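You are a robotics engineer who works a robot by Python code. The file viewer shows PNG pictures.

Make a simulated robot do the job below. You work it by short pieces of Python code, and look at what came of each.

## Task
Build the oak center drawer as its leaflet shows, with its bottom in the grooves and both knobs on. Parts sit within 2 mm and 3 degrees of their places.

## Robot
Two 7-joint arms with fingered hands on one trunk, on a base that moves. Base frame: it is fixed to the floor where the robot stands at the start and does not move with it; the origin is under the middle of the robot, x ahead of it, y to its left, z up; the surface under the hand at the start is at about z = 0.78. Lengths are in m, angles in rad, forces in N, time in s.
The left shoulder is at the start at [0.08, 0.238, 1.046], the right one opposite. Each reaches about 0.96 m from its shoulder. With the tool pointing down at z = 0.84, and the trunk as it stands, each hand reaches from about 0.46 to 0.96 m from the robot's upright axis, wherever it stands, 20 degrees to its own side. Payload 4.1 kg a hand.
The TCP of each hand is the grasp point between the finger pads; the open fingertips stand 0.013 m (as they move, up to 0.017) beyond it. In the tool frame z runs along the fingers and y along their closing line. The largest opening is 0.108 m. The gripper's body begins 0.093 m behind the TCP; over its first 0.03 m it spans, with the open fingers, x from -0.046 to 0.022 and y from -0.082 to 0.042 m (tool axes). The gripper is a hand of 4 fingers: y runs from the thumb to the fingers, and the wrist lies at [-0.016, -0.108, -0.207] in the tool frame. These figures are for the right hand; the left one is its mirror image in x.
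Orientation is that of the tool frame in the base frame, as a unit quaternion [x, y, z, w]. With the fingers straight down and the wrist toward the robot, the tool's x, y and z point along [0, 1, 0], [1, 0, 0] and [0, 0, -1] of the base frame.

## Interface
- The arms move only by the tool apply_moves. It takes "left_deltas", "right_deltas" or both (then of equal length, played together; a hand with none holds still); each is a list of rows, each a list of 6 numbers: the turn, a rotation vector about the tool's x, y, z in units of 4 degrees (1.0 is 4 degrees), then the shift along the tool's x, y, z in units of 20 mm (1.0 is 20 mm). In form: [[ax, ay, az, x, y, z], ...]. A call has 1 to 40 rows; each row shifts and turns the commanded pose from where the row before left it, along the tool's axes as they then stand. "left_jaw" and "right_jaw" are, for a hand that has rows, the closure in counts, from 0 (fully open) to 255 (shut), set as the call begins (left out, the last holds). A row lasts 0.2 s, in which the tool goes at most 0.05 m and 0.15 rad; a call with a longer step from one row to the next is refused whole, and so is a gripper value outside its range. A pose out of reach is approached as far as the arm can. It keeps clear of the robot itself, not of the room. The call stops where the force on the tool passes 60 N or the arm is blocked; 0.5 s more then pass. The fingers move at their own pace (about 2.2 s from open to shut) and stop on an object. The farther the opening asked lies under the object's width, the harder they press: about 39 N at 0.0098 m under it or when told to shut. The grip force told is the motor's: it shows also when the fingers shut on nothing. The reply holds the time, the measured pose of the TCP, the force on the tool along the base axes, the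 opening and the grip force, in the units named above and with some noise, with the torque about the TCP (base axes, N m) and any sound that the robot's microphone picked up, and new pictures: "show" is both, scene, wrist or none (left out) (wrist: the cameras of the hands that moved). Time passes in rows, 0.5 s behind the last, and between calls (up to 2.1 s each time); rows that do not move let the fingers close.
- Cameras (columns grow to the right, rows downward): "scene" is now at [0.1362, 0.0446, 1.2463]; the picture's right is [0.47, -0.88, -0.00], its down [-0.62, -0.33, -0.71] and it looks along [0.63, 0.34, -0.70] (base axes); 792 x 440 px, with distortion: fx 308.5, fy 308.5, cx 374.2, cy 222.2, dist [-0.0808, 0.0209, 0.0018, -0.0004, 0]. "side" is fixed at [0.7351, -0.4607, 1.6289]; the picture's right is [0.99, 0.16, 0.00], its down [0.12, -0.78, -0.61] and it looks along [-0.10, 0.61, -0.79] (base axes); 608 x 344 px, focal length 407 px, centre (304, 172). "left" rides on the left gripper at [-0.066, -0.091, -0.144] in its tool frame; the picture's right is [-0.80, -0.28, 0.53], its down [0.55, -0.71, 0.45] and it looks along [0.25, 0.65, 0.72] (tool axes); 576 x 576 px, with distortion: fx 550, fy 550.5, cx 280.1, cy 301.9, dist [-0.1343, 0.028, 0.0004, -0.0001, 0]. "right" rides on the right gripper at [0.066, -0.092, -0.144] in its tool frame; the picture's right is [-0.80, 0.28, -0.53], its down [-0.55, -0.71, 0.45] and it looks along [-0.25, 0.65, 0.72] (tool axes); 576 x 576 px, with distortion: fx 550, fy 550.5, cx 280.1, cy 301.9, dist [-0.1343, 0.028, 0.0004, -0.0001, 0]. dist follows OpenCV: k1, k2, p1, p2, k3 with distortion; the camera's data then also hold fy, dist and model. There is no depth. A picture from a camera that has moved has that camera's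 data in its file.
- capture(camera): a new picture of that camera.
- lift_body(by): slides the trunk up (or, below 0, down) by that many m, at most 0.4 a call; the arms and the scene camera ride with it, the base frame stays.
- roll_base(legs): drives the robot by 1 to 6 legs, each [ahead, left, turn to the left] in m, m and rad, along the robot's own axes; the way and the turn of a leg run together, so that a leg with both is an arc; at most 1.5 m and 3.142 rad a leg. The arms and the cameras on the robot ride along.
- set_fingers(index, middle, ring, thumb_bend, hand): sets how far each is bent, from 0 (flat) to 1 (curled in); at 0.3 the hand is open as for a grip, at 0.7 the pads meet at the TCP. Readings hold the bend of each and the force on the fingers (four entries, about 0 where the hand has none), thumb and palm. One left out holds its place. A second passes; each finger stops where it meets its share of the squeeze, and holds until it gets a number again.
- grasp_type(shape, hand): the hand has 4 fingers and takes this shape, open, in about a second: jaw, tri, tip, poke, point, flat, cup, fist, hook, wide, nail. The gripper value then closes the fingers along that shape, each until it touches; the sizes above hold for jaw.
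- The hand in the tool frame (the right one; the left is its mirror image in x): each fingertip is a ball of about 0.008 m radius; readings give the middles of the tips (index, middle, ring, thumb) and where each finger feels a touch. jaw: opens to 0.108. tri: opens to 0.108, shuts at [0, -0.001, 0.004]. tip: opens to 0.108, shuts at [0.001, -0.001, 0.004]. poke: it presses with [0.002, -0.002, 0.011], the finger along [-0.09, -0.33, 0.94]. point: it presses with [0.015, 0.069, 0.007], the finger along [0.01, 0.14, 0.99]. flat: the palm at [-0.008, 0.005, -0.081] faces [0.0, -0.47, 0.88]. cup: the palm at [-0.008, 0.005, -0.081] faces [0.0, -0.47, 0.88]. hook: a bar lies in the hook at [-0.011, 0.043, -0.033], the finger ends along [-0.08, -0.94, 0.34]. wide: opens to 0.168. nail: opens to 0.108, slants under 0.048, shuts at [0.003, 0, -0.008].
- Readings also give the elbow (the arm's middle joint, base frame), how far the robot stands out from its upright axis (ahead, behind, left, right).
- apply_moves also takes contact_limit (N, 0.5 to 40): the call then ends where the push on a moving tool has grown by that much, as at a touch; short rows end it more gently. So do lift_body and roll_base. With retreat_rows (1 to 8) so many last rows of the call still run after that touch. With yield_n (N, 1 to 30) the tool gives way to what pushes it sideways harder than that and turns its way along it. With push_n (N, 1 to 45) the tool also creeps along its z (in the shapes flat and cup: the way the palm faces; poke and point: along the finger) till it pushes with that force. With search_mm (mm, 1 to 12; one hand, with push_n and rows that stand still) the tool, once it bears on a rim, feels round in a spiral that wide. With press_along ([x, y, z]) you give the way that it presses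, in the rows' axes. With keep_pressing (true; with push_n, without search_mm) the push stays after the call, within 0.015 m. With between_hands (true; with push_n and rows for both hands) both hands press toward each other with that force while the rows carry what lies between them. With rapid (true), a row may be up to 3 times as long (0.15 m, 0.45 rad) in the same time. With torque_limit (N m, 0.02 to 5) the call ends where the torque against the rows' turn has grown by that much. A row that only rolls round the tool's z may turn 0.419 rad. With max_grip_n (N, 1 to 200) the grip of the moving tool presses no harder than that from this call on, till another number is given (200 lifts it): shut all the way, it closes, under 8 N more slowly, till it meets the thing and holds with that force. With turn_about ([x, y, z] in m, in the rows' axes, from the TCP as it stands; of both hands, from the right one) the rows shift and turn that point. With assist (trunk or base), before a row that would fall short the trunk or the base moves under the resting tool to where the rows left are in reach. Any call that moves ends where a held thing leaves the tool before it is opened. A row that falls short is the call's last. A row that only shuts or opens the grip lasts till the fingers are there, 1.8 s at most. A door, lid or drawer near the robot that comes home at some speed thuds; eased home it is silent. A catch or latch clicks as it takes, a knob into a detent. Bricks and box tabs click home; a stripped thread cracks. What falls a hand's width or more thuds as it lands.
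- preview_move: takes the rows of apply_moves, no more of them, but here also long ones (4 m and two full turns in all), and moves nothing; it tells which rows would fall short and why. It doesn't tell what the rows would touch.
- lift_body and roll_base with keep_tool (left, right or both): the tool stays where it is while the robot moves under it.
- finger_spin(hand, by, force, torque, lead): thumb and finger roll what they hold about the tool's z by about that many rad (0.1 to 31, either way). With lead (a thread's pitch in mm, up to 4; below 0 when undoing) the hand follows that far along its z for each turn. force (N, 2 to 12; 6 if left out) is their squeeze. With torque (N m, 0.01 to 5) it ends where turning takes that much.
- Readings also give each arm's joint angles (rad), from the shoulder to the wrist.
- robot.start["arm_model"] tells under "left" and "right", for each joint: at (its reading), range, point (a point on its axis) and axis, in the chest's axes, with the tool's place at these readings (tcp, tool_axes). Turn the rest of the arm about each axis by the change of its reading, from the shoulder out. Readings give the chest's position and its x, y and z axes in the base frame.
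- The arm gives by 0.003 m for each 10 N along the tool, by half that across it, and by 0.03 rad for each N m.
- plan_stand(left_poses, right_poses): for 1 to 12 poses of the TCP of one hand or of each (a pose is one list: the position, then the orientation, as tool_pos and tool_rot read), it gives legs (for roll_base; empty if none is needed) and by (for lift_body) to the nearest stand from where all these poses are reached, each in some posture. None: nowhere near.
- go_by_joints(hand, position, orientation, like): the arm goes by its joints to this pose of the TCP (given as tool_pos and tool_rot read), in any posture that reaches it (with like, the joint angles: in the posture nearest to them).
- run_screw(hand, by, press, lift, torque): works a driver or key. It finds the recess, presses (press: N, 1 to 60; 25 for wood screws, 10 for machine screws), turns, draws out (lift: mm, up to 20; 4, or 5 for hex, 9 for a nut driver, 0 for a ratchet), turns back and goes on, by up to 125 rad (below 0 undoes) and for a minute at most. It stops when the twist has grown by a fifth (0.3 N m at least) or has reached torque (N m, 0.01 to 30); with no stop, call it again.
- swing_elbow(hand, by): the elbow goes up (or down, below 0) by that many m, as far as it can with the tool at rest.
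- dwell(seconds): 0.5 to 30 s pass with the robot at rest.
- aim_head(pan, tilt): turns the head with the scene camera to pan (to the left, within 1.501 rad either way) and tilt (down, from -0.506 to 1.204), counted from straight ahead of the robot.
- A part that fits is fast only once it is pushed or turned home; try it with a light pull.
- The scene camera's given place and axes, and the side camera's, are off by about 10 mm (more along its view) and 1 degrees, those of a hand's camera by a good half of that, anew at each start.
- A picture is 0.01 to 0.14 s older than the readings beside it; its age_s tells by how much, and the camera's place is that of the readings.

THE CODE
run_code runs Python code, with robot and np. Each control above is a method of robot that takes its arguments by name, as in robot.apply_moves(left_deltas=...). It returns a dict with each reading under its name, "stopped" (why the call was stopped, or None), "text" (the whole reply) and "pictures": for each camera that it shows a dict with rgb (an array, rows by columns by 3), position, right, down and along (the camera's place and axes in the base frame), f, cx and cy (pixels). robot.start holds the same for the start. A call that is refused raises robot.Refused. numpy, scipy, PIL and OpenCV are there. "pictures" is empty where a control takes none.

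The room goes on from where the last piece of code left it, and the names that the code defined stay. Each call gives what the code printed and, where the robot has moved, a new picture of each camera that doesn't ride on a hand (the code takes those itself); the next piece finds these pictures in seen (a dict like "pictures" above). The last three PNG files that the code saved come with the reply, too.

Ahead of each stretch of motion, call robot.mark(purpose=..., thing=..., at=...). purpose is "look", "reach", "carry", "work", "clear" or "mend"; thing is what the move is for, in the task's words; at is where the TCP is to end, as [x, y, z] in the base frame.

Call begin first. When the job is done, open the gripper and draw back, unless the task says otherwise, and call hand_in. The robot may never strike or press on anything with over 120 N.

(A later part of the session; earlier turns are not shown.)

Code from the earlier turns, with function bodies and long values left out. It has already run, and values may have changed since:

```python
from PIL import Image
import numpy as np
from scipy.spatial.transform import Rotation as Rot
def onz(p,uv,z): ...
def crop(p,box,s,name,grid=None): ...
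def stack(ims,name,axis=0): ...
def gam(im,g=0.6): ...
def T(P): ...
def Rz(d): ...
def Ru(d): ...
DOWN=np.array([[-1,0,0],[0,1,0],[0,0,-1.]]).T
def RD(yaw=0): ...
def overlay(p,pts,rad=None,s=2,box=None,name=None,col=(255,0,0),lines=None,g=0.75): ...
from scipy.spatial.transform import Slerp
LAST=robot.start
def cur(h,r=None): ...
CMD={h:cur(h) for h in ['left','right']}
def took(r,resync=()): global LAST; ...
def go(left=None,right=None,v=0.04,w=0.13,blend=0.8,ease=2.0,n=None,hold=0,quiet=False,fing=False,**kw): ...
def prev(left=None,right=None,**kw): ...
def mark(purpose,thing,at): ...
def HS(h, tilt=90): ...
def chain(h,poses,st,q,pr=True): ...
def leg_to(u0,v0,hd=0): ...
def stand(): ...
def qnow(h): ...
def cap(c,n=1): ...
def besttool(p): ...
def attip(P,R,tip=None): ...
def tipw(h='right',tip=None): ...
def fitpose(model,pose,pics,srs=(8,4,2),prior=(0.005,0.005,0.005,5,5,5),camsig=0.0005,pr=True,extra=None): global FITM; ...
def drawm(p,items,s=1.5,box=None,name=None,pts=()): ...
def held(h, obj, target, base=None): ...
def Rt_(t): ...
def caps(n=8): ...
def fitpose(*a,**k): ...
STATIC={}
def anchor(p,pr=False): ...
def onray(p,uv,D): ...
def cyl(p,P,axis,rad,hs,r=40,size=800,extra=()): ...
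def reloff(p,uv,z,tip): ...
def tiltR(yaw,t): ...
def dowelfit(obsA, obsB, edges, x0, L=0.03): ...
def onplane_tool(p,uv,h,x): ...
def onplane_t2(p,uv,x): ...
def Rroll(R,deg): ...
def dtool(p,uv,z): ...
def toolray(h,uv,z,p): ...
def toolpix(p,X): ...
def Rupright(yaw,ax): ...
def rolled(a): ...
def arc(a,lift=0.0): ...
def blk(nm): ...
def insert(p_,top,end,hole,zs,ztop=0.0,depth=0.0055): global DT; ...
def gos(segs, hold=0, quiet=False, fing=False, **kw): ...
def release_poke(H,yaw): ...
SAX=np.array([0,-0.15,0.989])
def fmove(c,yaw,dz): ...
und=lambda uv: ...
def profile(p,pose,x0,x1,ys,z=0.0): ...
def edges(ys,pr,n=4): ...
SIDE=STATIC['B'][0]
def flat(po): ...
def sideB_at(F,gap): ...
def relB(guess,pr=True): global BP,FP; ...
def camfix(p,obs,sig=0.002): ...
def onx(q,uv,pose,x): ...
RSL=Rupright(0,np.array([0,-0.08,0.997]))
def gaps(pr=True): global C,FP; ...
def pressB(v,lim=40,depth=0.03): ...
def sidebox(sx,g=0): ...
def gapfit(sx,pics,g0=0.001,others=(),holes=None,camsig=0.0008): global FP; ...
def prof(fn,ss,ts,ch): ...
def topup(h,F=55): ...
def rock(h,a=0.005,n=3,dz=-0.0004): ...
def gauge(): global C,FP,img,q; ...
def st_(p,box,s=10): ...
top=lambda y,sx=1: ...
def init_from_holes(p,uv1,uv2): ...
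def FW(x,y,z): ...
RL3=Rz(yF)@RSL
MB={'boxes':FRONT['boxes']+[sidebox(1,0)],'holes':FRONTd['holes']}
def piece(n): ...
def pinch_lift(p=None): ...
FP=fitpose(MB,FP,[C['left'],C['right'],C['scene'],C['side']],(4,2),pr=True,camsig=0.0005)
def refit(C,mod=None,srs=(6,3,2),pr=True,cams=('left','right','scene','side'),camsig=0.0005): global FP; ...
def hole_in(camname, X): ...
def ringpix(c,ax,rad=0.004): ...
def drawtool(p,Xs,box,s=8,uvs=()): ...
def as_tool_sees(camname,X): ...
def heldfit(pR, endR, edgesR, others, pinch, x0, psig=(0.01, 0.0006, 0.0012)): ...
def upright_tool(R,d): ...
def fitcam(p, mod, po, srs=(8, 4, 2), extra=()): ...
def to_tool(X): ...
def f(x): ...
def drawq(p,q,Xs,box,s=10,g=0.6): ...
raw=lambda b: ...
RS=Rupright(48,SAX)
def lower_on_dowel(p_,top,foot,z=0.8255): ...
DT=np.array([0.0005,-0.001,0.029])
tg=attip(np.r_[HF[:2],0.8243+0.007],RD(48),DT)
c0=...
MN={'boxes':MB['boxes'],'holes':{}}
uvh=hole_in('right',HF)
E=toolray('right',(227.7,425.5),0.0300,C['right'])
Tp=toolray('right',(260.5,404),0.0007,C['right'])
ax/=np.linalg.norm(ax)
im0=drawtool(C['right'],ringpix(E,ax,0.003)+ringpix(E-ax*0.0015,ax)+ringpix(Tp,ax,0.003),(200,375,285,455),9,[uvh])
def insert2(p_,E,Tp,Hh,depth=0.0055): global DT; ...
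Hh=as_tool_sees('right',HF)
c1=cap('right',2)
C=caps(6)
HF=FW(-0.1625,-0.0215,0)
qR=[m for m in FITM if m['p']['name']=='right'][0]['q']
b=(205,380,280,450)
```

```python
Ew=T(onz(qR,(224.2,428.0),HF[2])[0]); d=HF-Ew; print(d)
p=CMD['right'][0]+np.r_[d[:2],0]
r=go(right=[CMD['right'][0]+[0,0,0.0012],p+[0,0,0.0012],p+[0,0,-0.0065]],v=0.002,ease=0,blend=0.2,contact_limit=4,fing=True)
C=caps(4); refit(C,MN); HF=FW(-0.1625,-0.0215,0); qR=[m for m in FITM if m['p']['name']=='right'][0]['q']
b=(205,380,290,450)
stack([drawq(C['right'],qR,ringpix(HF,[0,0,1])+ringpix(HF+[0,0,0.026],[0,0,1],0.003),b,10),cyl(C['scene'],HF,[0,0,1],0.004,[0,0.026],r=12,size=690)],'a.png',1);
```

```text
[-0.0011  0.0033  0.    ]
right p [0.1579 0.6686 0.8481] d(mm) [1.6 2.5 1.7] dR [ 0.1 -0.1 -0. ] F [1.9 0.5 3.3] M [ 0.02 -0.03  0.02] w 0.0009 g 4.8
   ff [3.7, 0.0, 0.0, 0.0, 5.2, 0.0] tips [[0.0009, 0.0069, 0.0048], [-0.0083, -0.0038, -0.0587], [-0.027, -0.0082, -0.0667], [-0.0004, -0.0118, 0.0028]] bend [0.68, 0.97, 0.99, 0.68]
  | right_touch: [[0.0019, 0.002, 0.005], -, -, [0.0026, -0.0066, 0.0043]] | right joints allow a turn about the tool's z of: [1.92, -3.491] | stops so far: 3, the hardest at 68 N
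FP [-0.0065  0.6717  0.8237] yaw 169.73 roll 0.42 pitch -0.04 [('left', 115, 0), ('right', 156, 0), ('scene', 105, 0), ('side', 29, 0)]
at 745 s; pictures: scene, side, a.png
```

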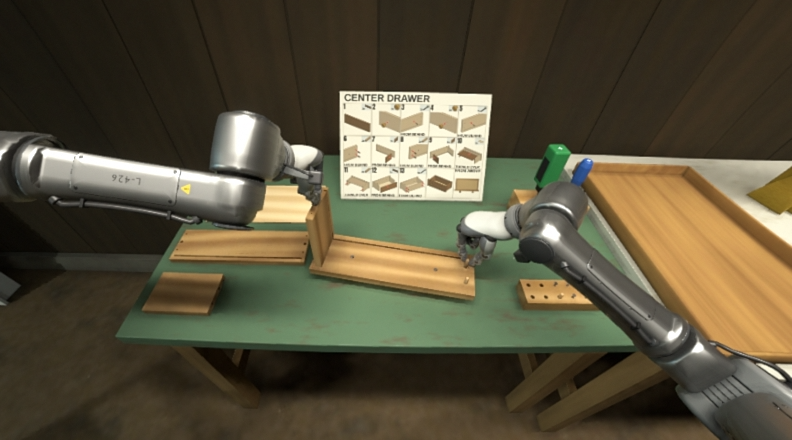

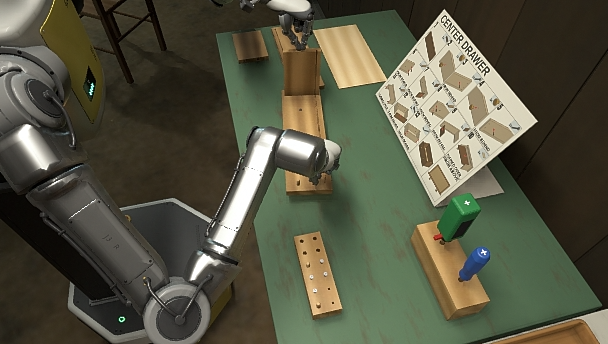

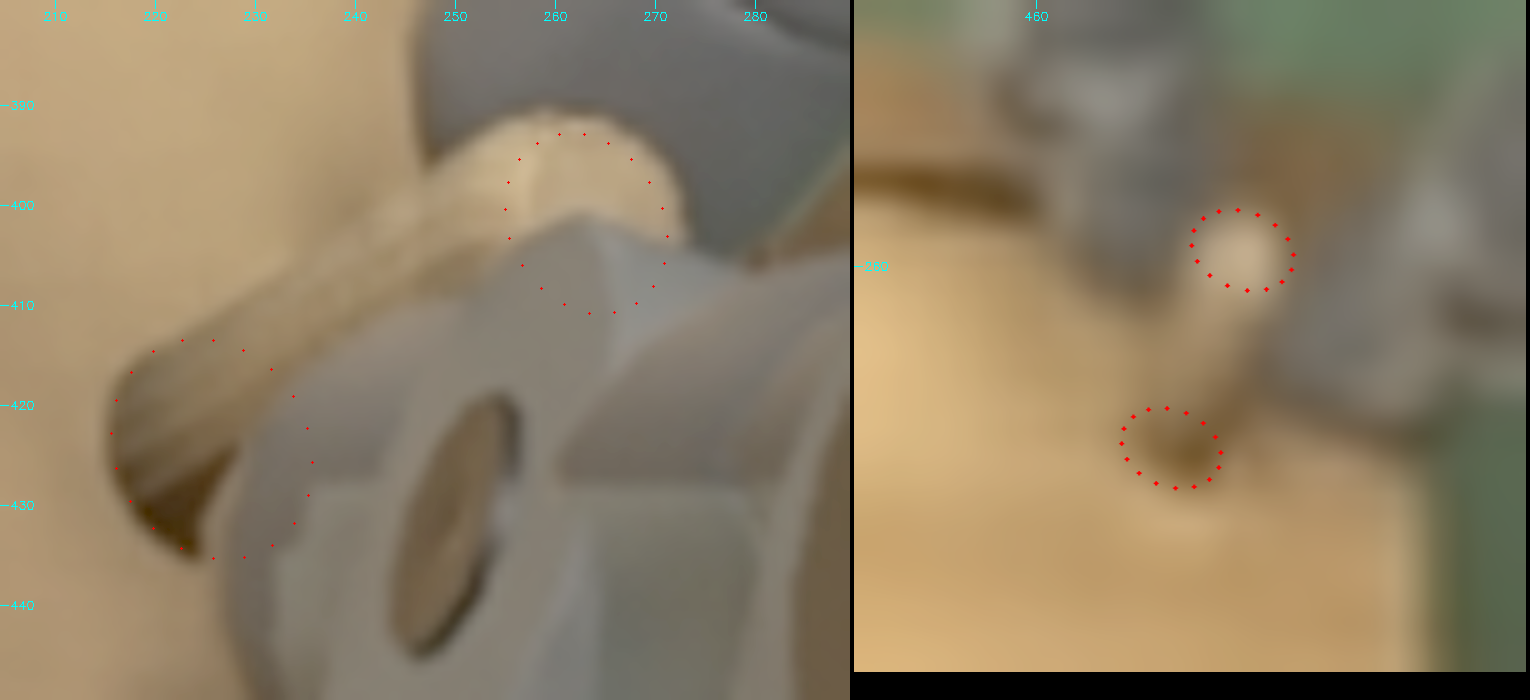

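```python
p,R=CMD['right']; p=p+[0.0008,0.0012,0.0012]
SHUT=np.array([0.0018,-0.0018,0.0125]); tg=attip(HF+[0,0,0.0265+0.005],RS,SHUT)
gos([dict(right=[p],n=2,ease=0),dict(right=[p+[0,0,0.014],(tg[0]+[0,0,0.007],RS)],n=5,ease=1)],right_jaw=205,quiet=True)
r=gos([dict(right=[CMD['right'][0]],n=3,ease=0),dict(right=[tg],n=4,ease=1)],hold=3,right_jaw=255,max_grip_n=25,fing=True)
C=caps(4); refit(C,MN); HF=FW(-0.1625,-0.0215,0); qR=[m for m in FITM if m['p']['name']=='right'][0]['q']
Hh=as_tool_sees('right',HF); tp,tR=besttool(C['right']); print(Hh,tR.T@(Hh+[0,0,0.031]-tp))
stack([drawq(C['right'],qR,ringpix(HF,[0,0,1])+ringpix(HF+[0,0,0.0245],[0,0,1]),(180,390,270,470),9),cyl(C['scene'],HF,[0,0,1],0.004,[0,0.026],r=12,size=690)],'a.png',1);
```

```text
right p [0.1589 0.6672 0.8692] d(mm) [0.3 2.  1.4] dR [ 0.1 -0.3  0.3] F [-0.3  0.3  1. ] M [-0.01 -0.03  0.02] w 0.0001 g 25.1
   ff [0.1, 0.0, 0.1, 0.1, 0.0, 0.0] tips [[0.0022, 0.002, 0.0048], [-0.0094, -0.0029, -0.0631], [-0.0267, -0.0049, -0.0711], [-0.0003, -0.0071, 0.0029]] bend [0.7, 1.0, 1.0, 0.7]
  | left_mean force: [0.41, 0.02, 0.13] | right_mean force: [-0.08, 0.04, -0.22] | right joints allow a turn about the tool's z of: [1.92, -3.665] | stops so far: 3, the hardest at 68 N
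FP [-0.0064  0.6717  0.8239] yaw 169.78 roll 0.55 pitch -0.08 [('left', 115, 0), ('right', 149, 0), ('scene', 107, 0), ('side', 29, 0)]
[0.1581 0.6645 0.825 ] [ 0.0025 -0.0027  0.0136]
at 751 s; pictures: scene, side, a.png
```

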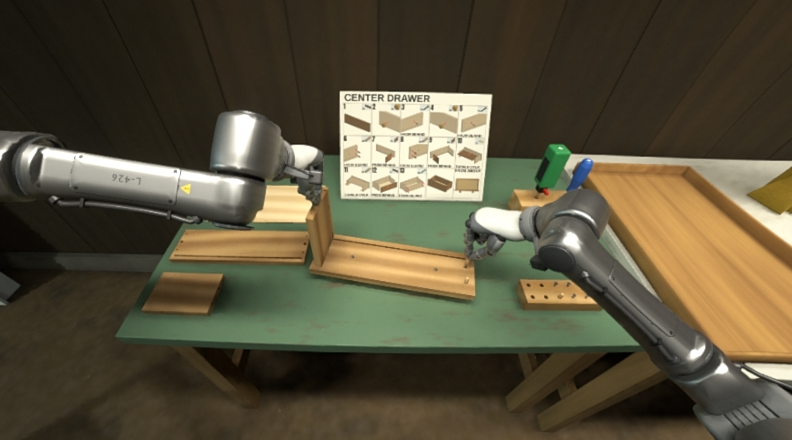

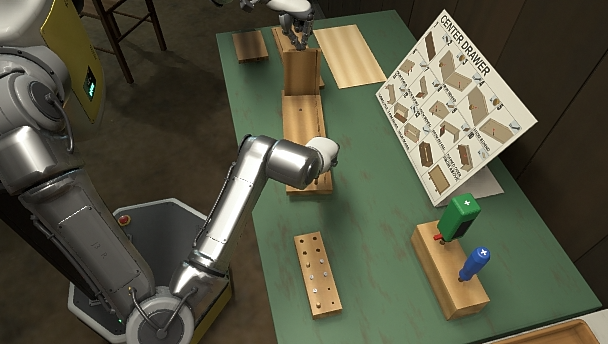

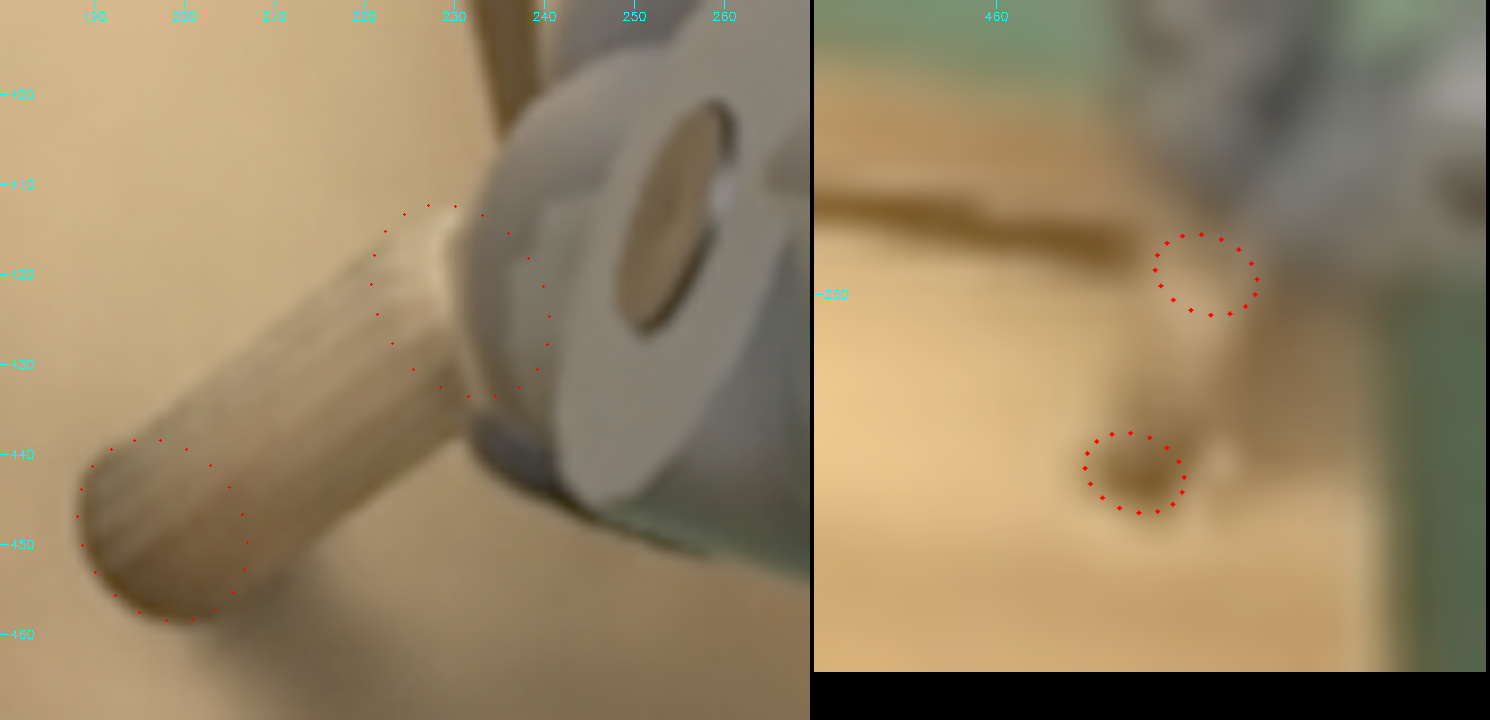

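```python
p=CMD['right'][0]+np.r_[(RS@[0.0008,-0.0008,0])[:2],0]
mark('work','dowel',p-[0,0,0.014])
r=gos([dict(left=[CMD['left'][0]+[0,0,-0.002]],right=[p+[0,0,-0.004]],n=2,ease=0),dict(right=[p+[0,0,-0.0325]],v=0.002,ease=0)],contact_limit=30,max_grip_n=25,fing=True)
C=caps(4); refit(C,MN); HF=FW(-0.1625,-0.0215,0); pt,Rt=cur('right'); print([(pt+Rt@t)[2]-HF[2] for t in (r.get('right_touch') or []) if t])
stack([cyl(C['right'],HF,FP[1][:,2],0.004,[0,0.017],r=45,size=720)],'a.png',1);
```

```text
left p [-0.1688  0.7043  0.9872] d(mm) [-1.3 -3.9  0.5] dR [-0.3  0.3 -0.1] F [0.9 0.3 3.1] M [-0.01 -0.03  0.04] w 0.0 g 25.2
   ff [0.1, 0.0, 0.0, 0.0, 0.0, 0.0] tips [[-0.0018, 0.0046, 0.0052], [0.0085, -0.002, -0.0634], [0.0273, -0.0034, -0.0712], [-0.0026, -0.0038, 0.0024]] bend [0.69, 1.0, 1.0, 0.72]
right p [0.1591 0.6664 0.8497] d(mm) [ 0.5  2.4 14.4] dR [0.9 0.2 0.1] F [ 0.4  1.5 29.1] M [-0.04  0.02  0.  ] w 0.0001 g 5.2
   ff [35.0, 0.1, 0.1, 0.0, 0.0, 0.0] tips [[0.0023, 0.0004, 0.0029], [-0.0093, -0.0041, -0.0554], [-0.027, -0.0068, -0.0642], [0.0001, -0.0107, 0.0041]] bend [0.71, 0.96, 0.98, 0.7]
  | right_touch: [[0.002, -0.0022, 0.006], -, -, -] | left joints allow a turn about the tool's z of: [0.873, -1.571] | right joints allow a turn about the tool's z of: [2.094, -3.665] | stops so far: 3, the hardest at 68 N
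FP [-0.0064  0.6713  0.824 ] yaw 169.98 roll 0.75 pitch -0.06 [('left', 114, 0), ('right', 176, 0), ('scene', 111, 0), ('side', 26, 0)]
[np.float64(0.019499099532694242)]
at 755 s; pictures: scene, side, a.png
```

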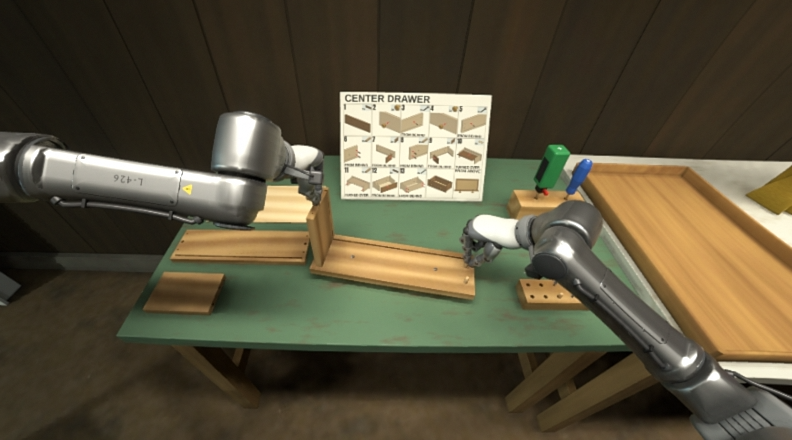

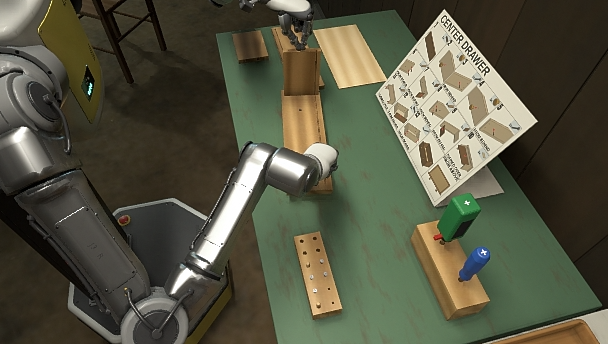

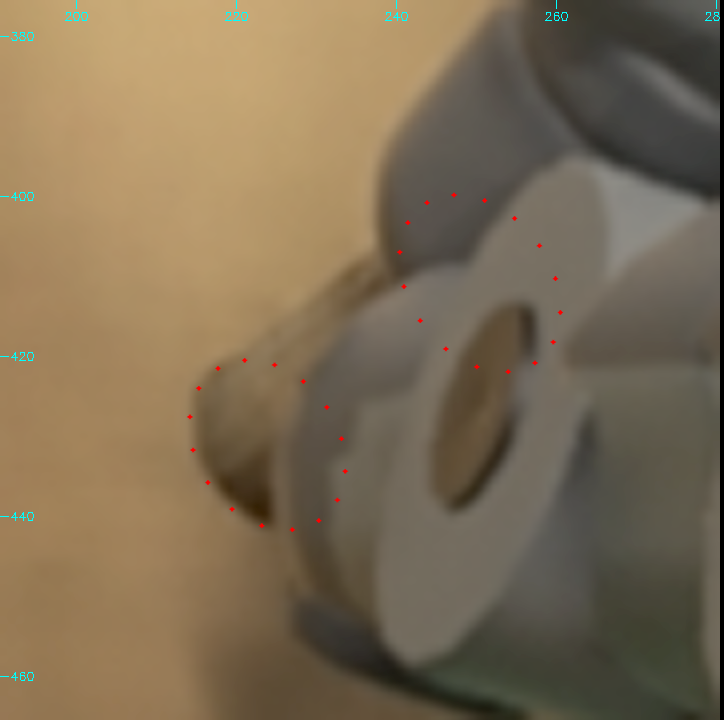

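```python
FP=flat(FP); yF=np.degrees(np.arctan2(FP[1][1,0],FP[1][0,0]))-180; print(yF)
RA=Ru(1.7)@DOWN; gA=np.array([-0.485,0.6024,0.7905])
for u0_ in (-0.25,-0.30):
    st=(u0_,0.10,0,1.19); print('=== u0',u0_)
    hA=FW(-0.1625,-0.0065,0.11)
    q=chain('right',[('park',(u0_+0.12,0.52,0.95),RD(30)),('overA',gA+[0,0,0.06],RA),('A',gA,RA),('up',gA+[0.03,-0.03,0.08],RA),('mid',(-0.17,0.53,0.90),Rz(0)@HS('right',30)),('m2',(0.08,0.55,0.93),Rz(yF)@HS('right',80)),('place',hA,Rz(yF)@HS('right')),('top',FW(-0.1625,0,0.162),Rupright(20,SAX))],st,qnow('right'))
    q=chain('left',[('park',(u0_-0.40,0.62,1.05),RD(-25)),('B',FW(0.1625,0,0.162),RL3),('drag0',(-0.37,0.90,0.796),RD(0)),('drag1',(-0.48,0.87,0.796),RD(0))],st,qnow('left'))
    for dz in (0,-0.1,-0.2):
        st2=(u0_,0.10,0,1.19+dz); print('dz',dz)
        for yw in (-30,):
            Rp=Rz(yw)@Ru(90)@DOWN
            chain('left',[('drag1',(-0.48,0.87,0.80),RD(0)),('out',(-0.68,0.76,0.85),Rz(yw)@Ru(50)@DOWN),('pinch',(-0.62,0.835,0.7825),Rp)],st2,q)
```

```text
-10.021422958119274
=== u0 -0.25
  park         [ 0.42  0.54 -0.6   2.46  0.53 -1.96  0.73] err 0.1094 0.1094 elbow [0.16 0.36 0.9 ]
  overA        [ 1.37 -0.01 -1.59  1.66  0.66 -1.64  2.02] err 0.0000 0.1094 elbow [-0.13  0.54  1.1 ]
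  A            [ 1.29 -0.05 -1.68  1.56  0.58 -1.56  2.04] err 0.0000 0.0000 elbow [-0.14  0.53  1.06]
  up           [ 1.49  0.07 -1.66  1.87  0.76 -1.66  2.2 ] err 0.0000 0.0000 elbow [-0.12  0.56  1.15]
  mid          [-0.01 -0.35 -0.26  2.46 -0.03 -1.88  0.29] err 0.0375 0.0375 elbow [-0.15  0.2   0.83]
  m2           [-0.39  1.33 -0.37  2.12  0.5   0.37  1.86] err 0.0000 0.0612 elbow [0.36 0.11 1.09]
  place        [ 0.14  1.4  -0.87  1.71  0.69  0.76  1.99] err 0.0000 0.0000 elbow [0.36 0.22 1.11]
  top          [ 2.05  1.75 -2.52  1.93 -1.21  0.21  2.95] err 0.0059 0.0059 elbow [0.34 0.26 1.34]
  park         [ 1.4   1.88 -1.48  2.32  1.5  -0.7   0.41] err 0.0000 0.0000 elbow [-0.85  0.22  1.32]
  B            [ 1.45  0.53 -1.42  2.02  0.73 -1.46  1.66] err 0.0000 0.0002 elbow [-0.55  0.57  1.19]
  drag0        [ 1.12  0.56 -1.37  1.27  0.67 -0.95  1.23] err 0.0000 0.0000 elbow [-0.6   0.53  1.07]
  drag1        [ 0.93  0.77 -1.17  1.45  0.63 -0.97  1.09] err 0.0000 0.0000 elbow [-0.69  0.48  1.05]
dz 0
  drag1        [ 0.93  0.77 -1.16  1.46  0.63 -0.98  1.08] err 0.0000 0.0000 elbow [-0.69  0.48  1.05]
  out          [ 0.12  0.99 -0.45  1.43  0.07  0.44  0.86] err 0.0000 0.0000 elbow [-0.8   0.24  0.97]
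  pinch        [ 0.69  0.43 -1.77  0.23  1.56  1.68  0.44] err 0.0256 0.0256 elbow [-0.59  0.43  0.92]
dz -0.1
  drag1        [ 1.05  0.87 -1.11  1.6   0.77 -1.12  1.06] err 0.0000 0.0000 elbow [-0.7   0.49  1.01]
  out          [ 0.12  1.18 -0.42  1.66  0.21  0.3   0.9 ] err 0.0000 0.0000 elbow [-0.84  0.23  0.94]
  pinch        [ 0.41  0.56 -0.43  0.86  0.32  1.15  0.5 ] err 0.0000 0.0000 elbow [-0.67  0.36  0.8 ]
dz -0.2
  drag1        [ 1.18  0.93 -1.06  1.67  0.92 -1.25  1.02] err 0.0000 0.0000 elbow [-0.71  0.5   0.96]
  out          [ 0.16  1.38 -0.39  1.81  0.4   0.21  0.91] err 0.0000 0.0000 elbow [-0.86  0.23  0.91]
  pinch        [ 0.34  0.68 -0.35  1.26  0.37  0.85  0.48] err 0.0000 0.0000 elbow [-0.71  0.33  0.72]
=== u0 -0.3
  park         [ 0.42  0.54 -0.6   2.46  0.53 -1.96  0.73] err 0.1094 0.1094 elbow [0.11 0.36 0.9 ]
  overA        [ 1.33  0.11 -1.59  1.82  0.62 -1.68  2.03] err 0.0000 0.1094 elbow [-0.14  0.55  1.09]
  A            [ 1.26  0.08 -1.69  1.72  0.54 -1.59  2.06] err 0.0000 0.0000 elbow [-0.14  0.54  1.06]
  up           [ 1.47  0.19 -1.69  2.02  0.73 -1.67  2.22] err 0.0000 0.0000 elbow [-0.12  0.57  1.15]
  mid          [ 0.06 -0.35 -0.03  2.46  0.1  -1.96  0.2 ] err 0.0500 0.0500 elbow [-0.19  0.22  0.83]
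  m2           [-0.38  1.47 -0.44  2.02  0.63  0.56  1.82] err 0.0000 0.0625 elbow [0.32 0.13 1.14]
  place        [ 0.2   1.43 -0.95  1.55  0.66  0.91  2.08] err 0.0000 0.0000 elbow [0.31 0.23 1.12]
  top          [ 1.15  1.86 -1.57  1.86 -1.04  0.32  2.71] err 0.0001 0.0001 elbow [0.31 0.22 1.3 ]
  park         [ 1.4   1.88 -1.48  2.32  1.5  -0.7   0.41] err 0.0000 0.0000 elbow [-0.9   0.22  1.32]
  B            [ 1.5   0.41 -1.44  1.91  0.76 -1.46  1.68] err 0.0000 0.0002 elbow [-0.55  0.58  1.19]
  drag0        [ 1.16  0.47 -1.4   1.21  0.67 -0.98  1.28] err 0.0000 0.0000 elbow [-0.61  0.54  1.07]
  drag1        [ 0.97  0.69 -1.2   1.44  0.59 -1.02  1.15] err 0.0000 0.0000 elbow [-0.71  0.5   1.05]
dz 0
  drag1        [ 0.97  0.69 -1.19  1.45  0.6  -1.03  1.14] err 0.0000 0.0000 elbow [-0.71  0.5   1.05]
  out          [ 0.1   0.89 -0.4   1.52 -0.1   0.34  0.95] err 0.0000 0.0000 elbow [-0.83  0.24  0.95]
  pinch        [ 0.71  0.37 -1.78  0.23  1.56  1.65  0.38] err 0.0064 0.0064 elbow [-0.62  0.43  0.91]
dz -0.1
  drag1        [ 1.08  0.78 -1.14  1.59  0.73 -1.18  1.12] err 0.0000 0.0000 elbow [-0.73  0.51  1.  ]
  out          [ 0.13  1.09 -0.4   1.74  0.04  0.18  1.  ] err 0.0000 0.0000 elbow [-0.87  0.24  0.91]
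  pinch        [ 0.37  0.45 -0.32  0.96  0.17  1.05  0.49] err 0.0000 0.0000 elbow [-0.69  0.35  0.78]
dz -0.2
  drag1        [ 1.21  0.84 -1.08  1.66  0.88 -1.31  1.08] err 0.0000 0.0000 elbow [-0.73  0.52  0.96]
  out          [ 0.18  1.29 -0.37  1.89  0.23  0.07  1.02] err 0.0000 0.0000 elbow [-0.9   0.24  0.88]
  pinch        [ 0.32  0.54 -0.25  1.32  0.19  0.76  0.52] err 0.0000 0.0000 elbow [-0.72  0.33  0.69]
at 755 s; pictures: none, as the robot has not moved
```

```python
p=CMD['right'][0]; pl_=CMD['left'][0]
mark('clear','dowel',(0.05,0.66,1.04))
go(right=[p+[0,0,0.05]],n=5,ease=1,quiet=True)
c1=cap('right',3); anchor(c1)
wl=[pl_+[-0.01,0,0.035],(np.array([-0.45,0.63,1.06]),RD(-20))]; wr=[(np.array([0.05,0.66,1.04]),RD(20))]
prev(left=wl,right=wr)
r=go(left=wl,right=wr,v=0.04)
C={'right':c1,'scene':cap('scene',3),'side':cap('side',3)}; anchor(C['scene']); refit(C,MN,cams=('right','scene','side')); FP=flat(FP)
qR=FITM[0]['q']; HF=FW(-0.1625,-0.0215,0); HN=FW(-0.1625,0.0215,0)
im=drawq(c1,qR,sum([ringpix(H+[0,0,z],[0,0,1],rr) for H in (HF,HN) for z,rr in ((0,0.004),(0.018,0.003))],[]),(90,400,250,490),8); Image.fromarray(im).save('a.png')
print(leg_to(-0.25,0.10))
```

```text
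11 rows: every row is in reach
left fingertips at the last pose, as now bent (base frame): [[0.401, 0.66, 1.055], [0.394, 0.67, 1.123], [0.391, 0.688, 1.131], [0.392, 0.659, 1.058]]
right fingertips at the last pose, as now bent (base frame): [[0.627, 0.219, 1.036], [0.63, 0.207, 1.095], [0.64, 0.192, 1.104], [0.619, 0.21, 1.037]]
left p [-0.4501  0.6271  1.0589] d(mm) [-0.1 -2.9 -1.1] dR [-0.2  0.1 -0.1] F [-0.1  0.4 -0.9] M [0.04 0.01 0.03] w 0.0 g 25.1
right p [0.0497 0.6614 1.0395] d(mm) [-0.3  1.4 -0.5] dR [-0.  -0.2  0.1] F [0.4 0.1 0.3] M [-0.04 -0.   -0.02] w 0.0001 g 25.1
  | left joints allow a turn about the tool's z of: [3.491, -2.269] | right joints allow a turn about the tool's z of: [1.745, -4.189] | stops so far: 3, the hardest at 68 N
FP [-0.0067  0.6713  0.8239] yaw 169.98 roll 0.72 pitch 0.01 [('right', 140, 0), ('scene', 113, 0), ('side', 29, 0)]
[0.0015357563686837672, 0.20035546206322785, -6.0550662277503164e-06]
at 761 s; pictures: scene, side, a.png
```

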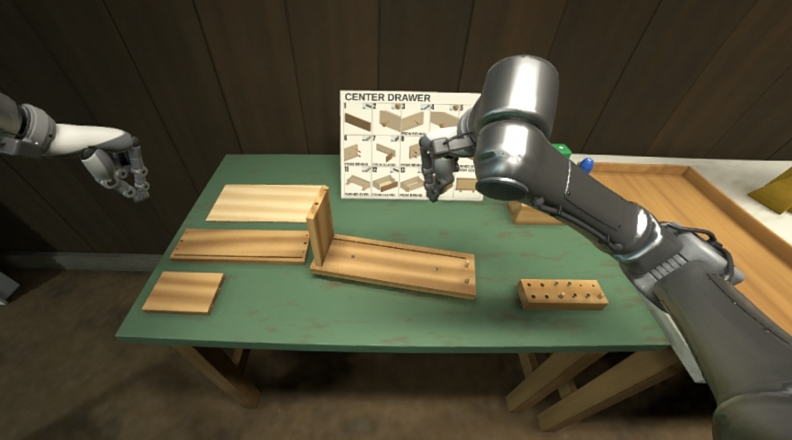

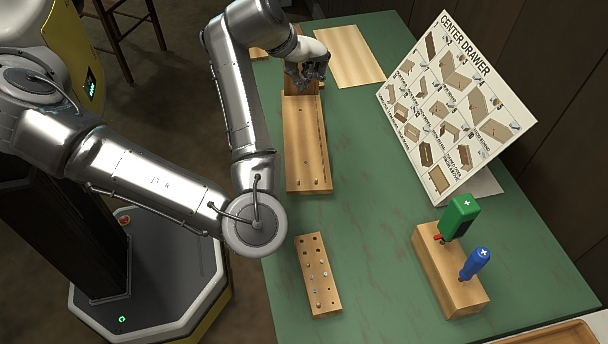

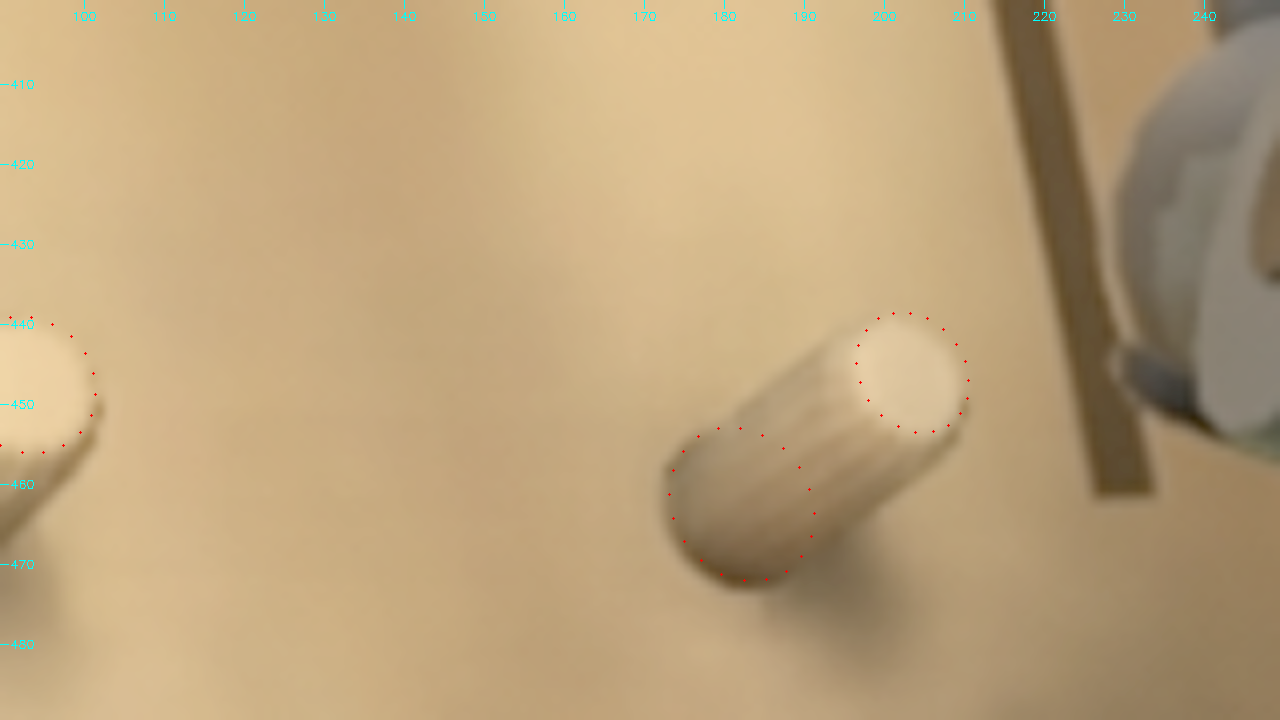

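```python
mark('reach','left side',gA)
r=took(robot.roll_base(legs=[leg_to(-0.25,0.10)])); print(r['stopped'],stand())
for h in CMD: CMD[h]=cur(h)
took(robot.grasp_type(shape='wide',hand='right'))
wr=[(np.array([-0.30,0.63,1.03]),RD(8)),(gA+[0.02,0,0.10],RA),(gA+[0,0,0.048],RA)]
r=prev(right=wr)
if 'every row is in reach' in r['text']:
    r=go(right=wr,v=0.04,right_jaw=62,hold=2,fing=True)
C=caps(4)
AP=fitpose(SIDE,STATIC['A'][1],[C['right'],C['scene']],(4,2),prior=(0.001,0.001,0.0002,0.1,0.1,1))
stack([drawm(C['right'],[(SIDE,AP)],s=1.5),gam(C['left']['rgb'])],'a.png',1);
```

```text
None (np.float64(-0.24796150050995897), np.float64(0.10035001433407778), np.float64(-0.10724332437751839), 1.1911)
13 rows: every row is in reach
right fingertips at the last pose, as now bent (base frame): [[0.437, 0.726, 0.857], [0.446, 0.71, 0.859], [0.453, 0.694, 0.861], [0.283, 0.64, 0.851]]
right p [-0.486   0.6015  0.8375] d(mm) [-1.  -0.9 -1. ] dR [ 0.1 -0.   0.1] F [-0.1  0.9  0.1] M [-0.01  0.02  0.  ] w 0.1274 g 0.0
   ff [0.0, 0.0, 0.1, 0.0, 0.0, 0.0] tips [[0.009, 0.0714, -0.0025], [-0.0096, 0.0712, -0.0022], [-0.0269, 0.0717, -0.0044], [-0.0086, -0.0705, -0.0033]] bend [0.26, 0.26, 0.25, 0.03]
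  | left_mean force: [-0.23, -0.16, -0.2] | right_mean force: [0.1, 0.22, -0.26] | right joints allow a turn about the tool's z of: [1.047, -1.571] | stops so far: 3, the hardest at 68 N
fit [-0.4773  0.6032  0.7959] rot [-0.02 -0.01  0.02] sd [0.3  0.33 0.23] [0.1  0.09 0.09]
    right 85 edge mad 0.04 holes  cam [ 0.  -0.1  1.1]
    scene 3 edge mad 0.62 holes  cam [0. 0. 0.]
at 769 s; pictures: scene, side, a.png
```

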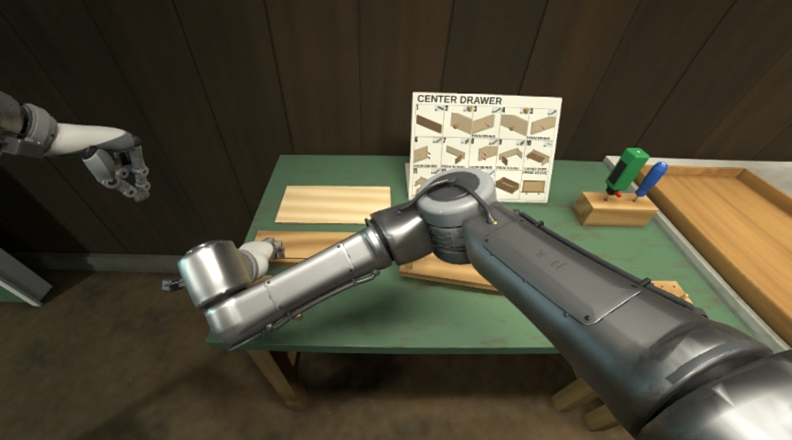

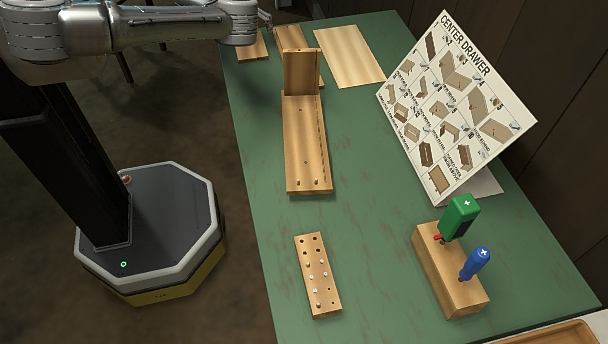

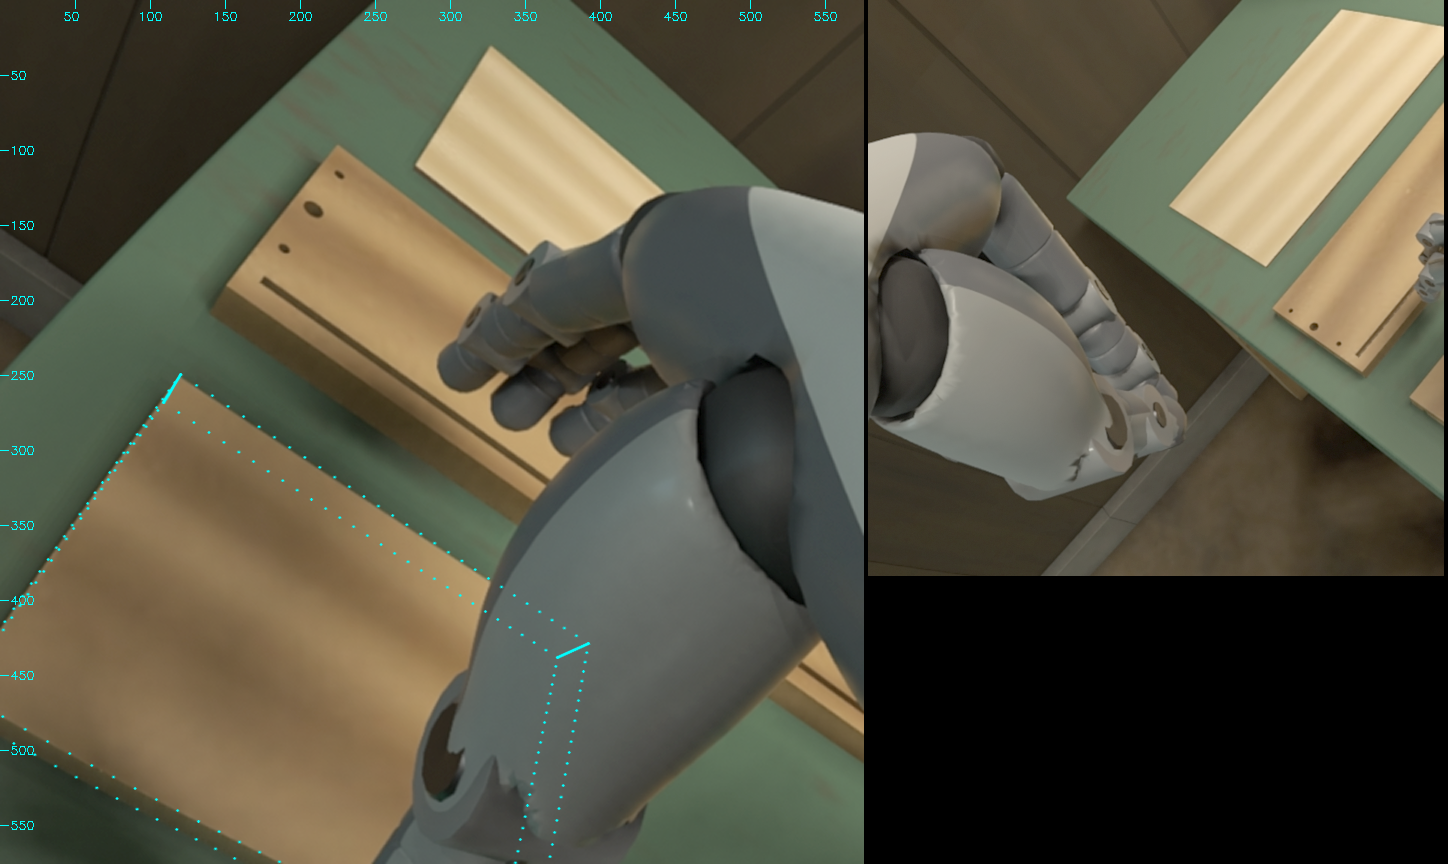

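```python
print('elbow',T(LAST['right_elbow']))
tp,tR=besttool(C['right']); gA=np.array([-0.485,0.6030,0.7905]); p=CMD['right'][0]+(gA-tp)*[1,0.7,1]
r=go(right=[p+[0,0,0.018],p],v=0.012,ease=1,contact_limit=5,right_jaw=70,fing=True)
r=go(right=[CMD['right'][0]],n=6,ease=0,right_jaw=255,max_grip_n=22,fing=True)
STATIC.pop('A'); print('elbow',T(LAST['right_elbow']))
C=caps(4)
AP=fitpose(SIDE,AP,[C['right'],C['side'],C['left']],(5,2),prior=(0.003,0.003,0.0005,1,1,2))
def sideA_at(F,gap):
    # side A model frame: +x is its front end, +z its outer face, +y its groove edge
    return (F[0]+F[1]@np.array([-0.170,-0.0065,0.07525+gap]),F[1]@np.array([[0,0,-1.],[0,-1,0],[-1,0,0]]))
print(np.linalg.det(sideA_at(FP,0)[1]),sideA_at(FP,0)[1])
tA=held('right',AP,sideA_at(FP,0.018+0.008)); print(tA)
stack([drawm(C['right'],[(SIDE,AP)],s=1.5)],'a.png',1);
```

```text
elbow [-0.133   0.5405  1.0998]
right p [-0.4851  0.6043  0.79  ] d(mm) [-0.1  0.8 -1.6] dR [ 0.1 -0.   0.1] F [-0.2  0.7  0. ] M [ 0.01 -0.    0.05] w 0.1206 g 0.0
   ff [0.1, 0.0, 0.1, 0.0, 0.0, 0.0] tips [[0.0089, 0.0683, 0.0001], [-0.0107, 0.0677, 0.0012], [-0.0268, 0.0685, -0.0043], [-0.0083, -0.0672, -0.0014]] bend [0.28, 0.27, 0.26, 0.37]
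  | right joints allow a turn about the tool's z of: [0.873, -2.793] | stops so far: 3, the hardest at 68 N
right p [-0.4838  0.6042  0.7927] d(mm) [1.1 0.7 1.1] dR [-0.  -0.   0.1] F [-0.3 -1.9  2.2] M [-0.09  0.01 -0.01] w 0.099 g 21.6
   ff [10.9, 6.7, 3.6, 0.0, 24.2, 0.0] tips [[0.0087, 0.0544, 0.0055], [-0.01, 0.0541, 0.0039], [-0.0266, 0.0532, -0.0002], [-0.0068, -0.0572, 0.0027]] bend [0.35, 0.36, 0.36, 0.32]
  | left_mean force: [0.12, -0.06, -0.04] | right_mean force: [-0.46, -0.26, 1.42] | right_touch: [[0.0084, 0.0488, -0.0002], [-0.0098, 0.0489, 0.0042], [-0.0274, 0.0485, -0.0005], [-0.0061, -0.0518, -0.002]] | right joints allow a turn about the tool's z of: [0.873, -2.793] | stops so far: 3, the hardest at 68 N
elbow [-0.1381  0.5352  1.0798]
fit [-0.4774  0.6018  0.795 ] rot [-0.28  0.1  -0.02] sd [0.37 0.41 0.41] [0.19 0.17 0.08]
    right 102 edge mad 0.05 holes  cam [-0.3 -1.   0.2]
    side 11 edge mad 0.26 holes  cam [ 0.  0. -0.]
    left 10 edge mad 0.11 holes  cam [-0.1  0.2  0. ]
1.0 [[ 0.      0.1739  0.9848]
 [ 0.      0.9848 -0.1739]
 [-1.      0.      0.    ]]
(array([0.1588, 0.6504, 0.9331]), array([[-0.0018,  0.2079, -0.9782],
       [-0.0001,  0.9782,  0.2079],
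       [ 1.    ,  0.0005, -0.0018]]))
at 774 s; pictures: scene, side, a.png
```

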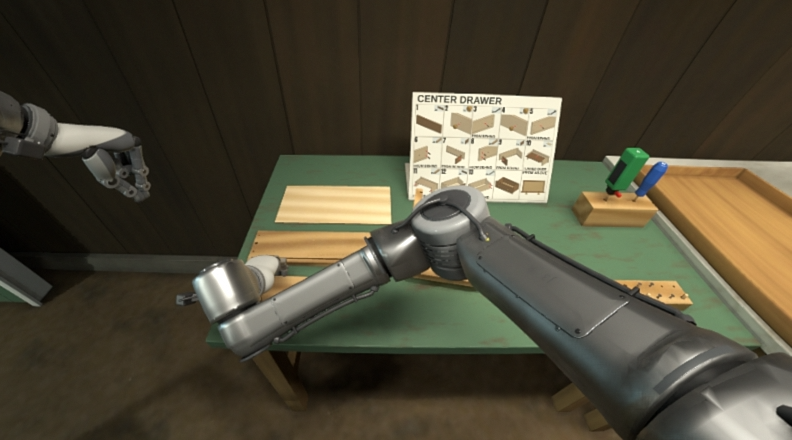

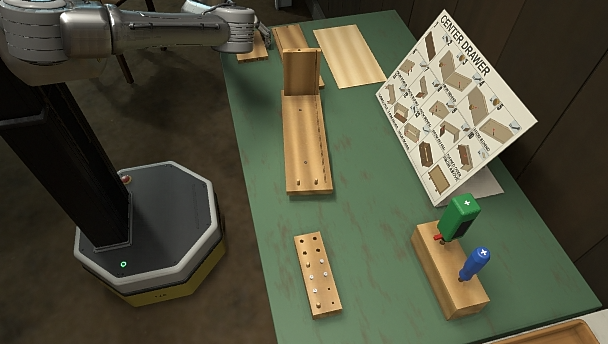

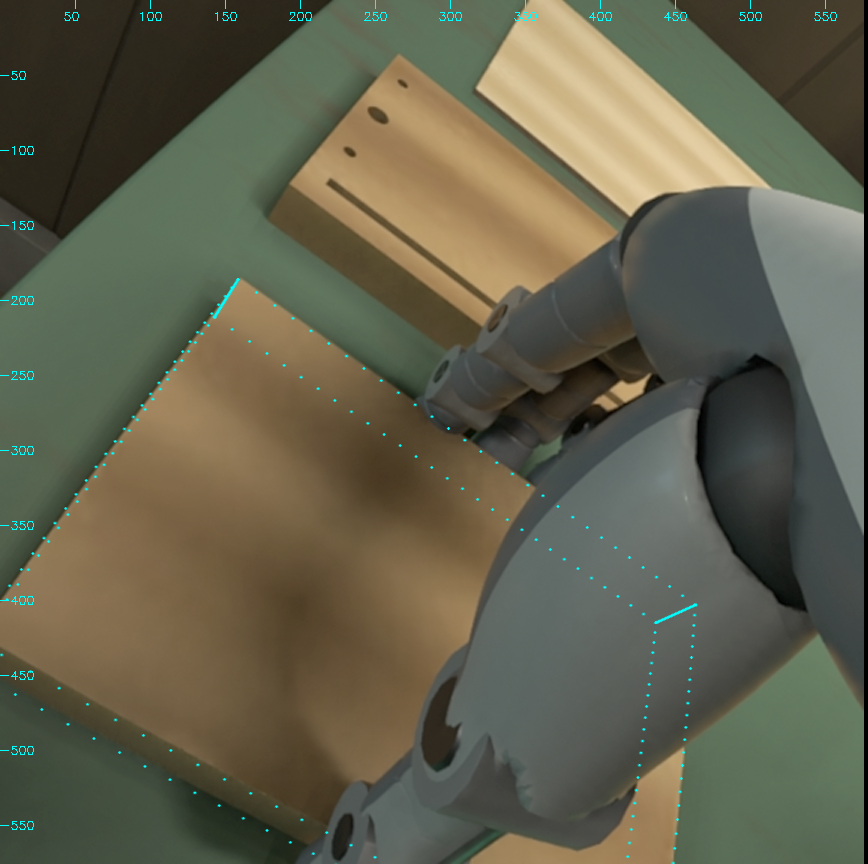

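```python
p,R=CMD['right']; CMD['right']=(p,R)
tA=held('right',AP,sideA_at(FP,0.018+0.008),base=(besttool(C['right'])[0],R))
Rm=Slerp([0,1],Rot.from_matrix([R,tA[1]])); Ri=lambda t:Rm(t).as_matrix()
w1=[p+[0,0,0.06],(np.array([-0.38,0.62,1.00]),Ri(0.02)),(np.array([-0.27,0.64,1.045]),Ri(0.08)),(np.array([-0.10,0.65,1.05]),Ri(0.35))]
w2=[(np.array([0.06,0.65,1.02]),Ri(0.75)),(tA[0]+[-0.012,0,0.035],Ri(0.98)),(tA[0]+[0,0,0.012],tA[1])]
RL4=Rz(-85)@RSL; IBL=np.array([-0.0018,0.0046,0.0052]); pL=attip(FW(0.1625,-0.008,0.150+0.008),RL4,IBL)
wl=[(np.array([-0.32,0.69,1.05]),Rz(-60)@RSL),(pL[0]+[-0.01,0,0.03],RL4),pL[0]+[0,0,0.006]]
a=prev(right=w1+w2); b=prev(left=wl)
chain('right',[('now',)+CMD['right']]+[('w',)+(w if isinstance(w,tuple) else (w,R)) for w in w1+w2],stand(),qnow('right'));
chain('left',[('now',)+CMD['left']]+[('w',)+(w if isinstance(w,tuple) else (w,RL4)) for w in wl],stand(),qnow('left'));
```

```text
24 rows: every row is in reach
right fingertips at the last pose, as now bent (base frame): [[0.712, 0.127, 0.955], [0.712, 0.126, 0.936], [0.713, 0.122, 0.919], [0.603, 0.103, 0.938]]
15 rows: every row is in reach
left fingertips at the last pose, as now bent (base frame): [[0.584, 0.432, 0.987], [0.588, 0.448, 1.054], [0.602, 0.459, 1.062], [0.58, 0.44, 0.99]]
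  now          [ 1.32 -0.05 -1.7   1.57  0.61 -1.54  2.06] err 0.0000 0.0000 elbow [-0.14  0.53  1.07]
  w            [ 1.42 -0.   -1.62  1.67  0.7  -1.61  2.06] err 0.0000 0.0000 elbow [-0.14  0.55  1.11]
  w            [ 1.72  0.4  -1.57  2.11  0.97 -1.56  2.15] err 0.0000 0.0000 elbow [-0.03  0.57  1.27]
  w            [ 1.67  0.76 -1.51  2.34  0.93 -1.47  2.08] err 0.0000 0.0000 elbow [0.11 0.55 1.29]
  w            [ 0.54  0.58 -0.24  2.46  0.71 -1.75  1.25] err 0.0075 0.0075 elbow [0.17 0.4  0.94]
  w            [-0.04  0.93  0.15  2.24  1.42 -0.77  0.99] err 0.0000 0.0076 elbow [0.3  0.19 0.97]
  w            [-0.06  0.65  0.42  1.88  1.89 -0.97  0.54] err 0.0000 0.0000 elbow [0.23 0.18 0.89]
  w            [-0.01  0.53  0.51  1.8   1.85 -1.11  0.5 ] err 0.0000 0.0000 elbow [0.2  0.19 0.87]
  now          [ 1.37  1.86 -1.43  2.32  1.43 -0.75  0.55] err 0.0000 0.0000 elbow [-0.85  0.23  1.32]
  w            [ 1.36  1.09 -1.19  2.17  1.37 -0.86  0.41] err 0.0000 0.0000 elbow [-0.74  0.48  1.24]
  w            [ 1.36  0.67 -1.11  1.8   1.61 -0.96 -0.13] err 0.0000 0.0000 elbow [-0.61  0.56  1.18]
  w            [ 1.29  0.62 -1.07  1.78  1.53 -1.   -0.13] err 0.0000 0.0000 elbow [-0.6   0.56  1.15]
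at 774 s; pictures: scene, side
```

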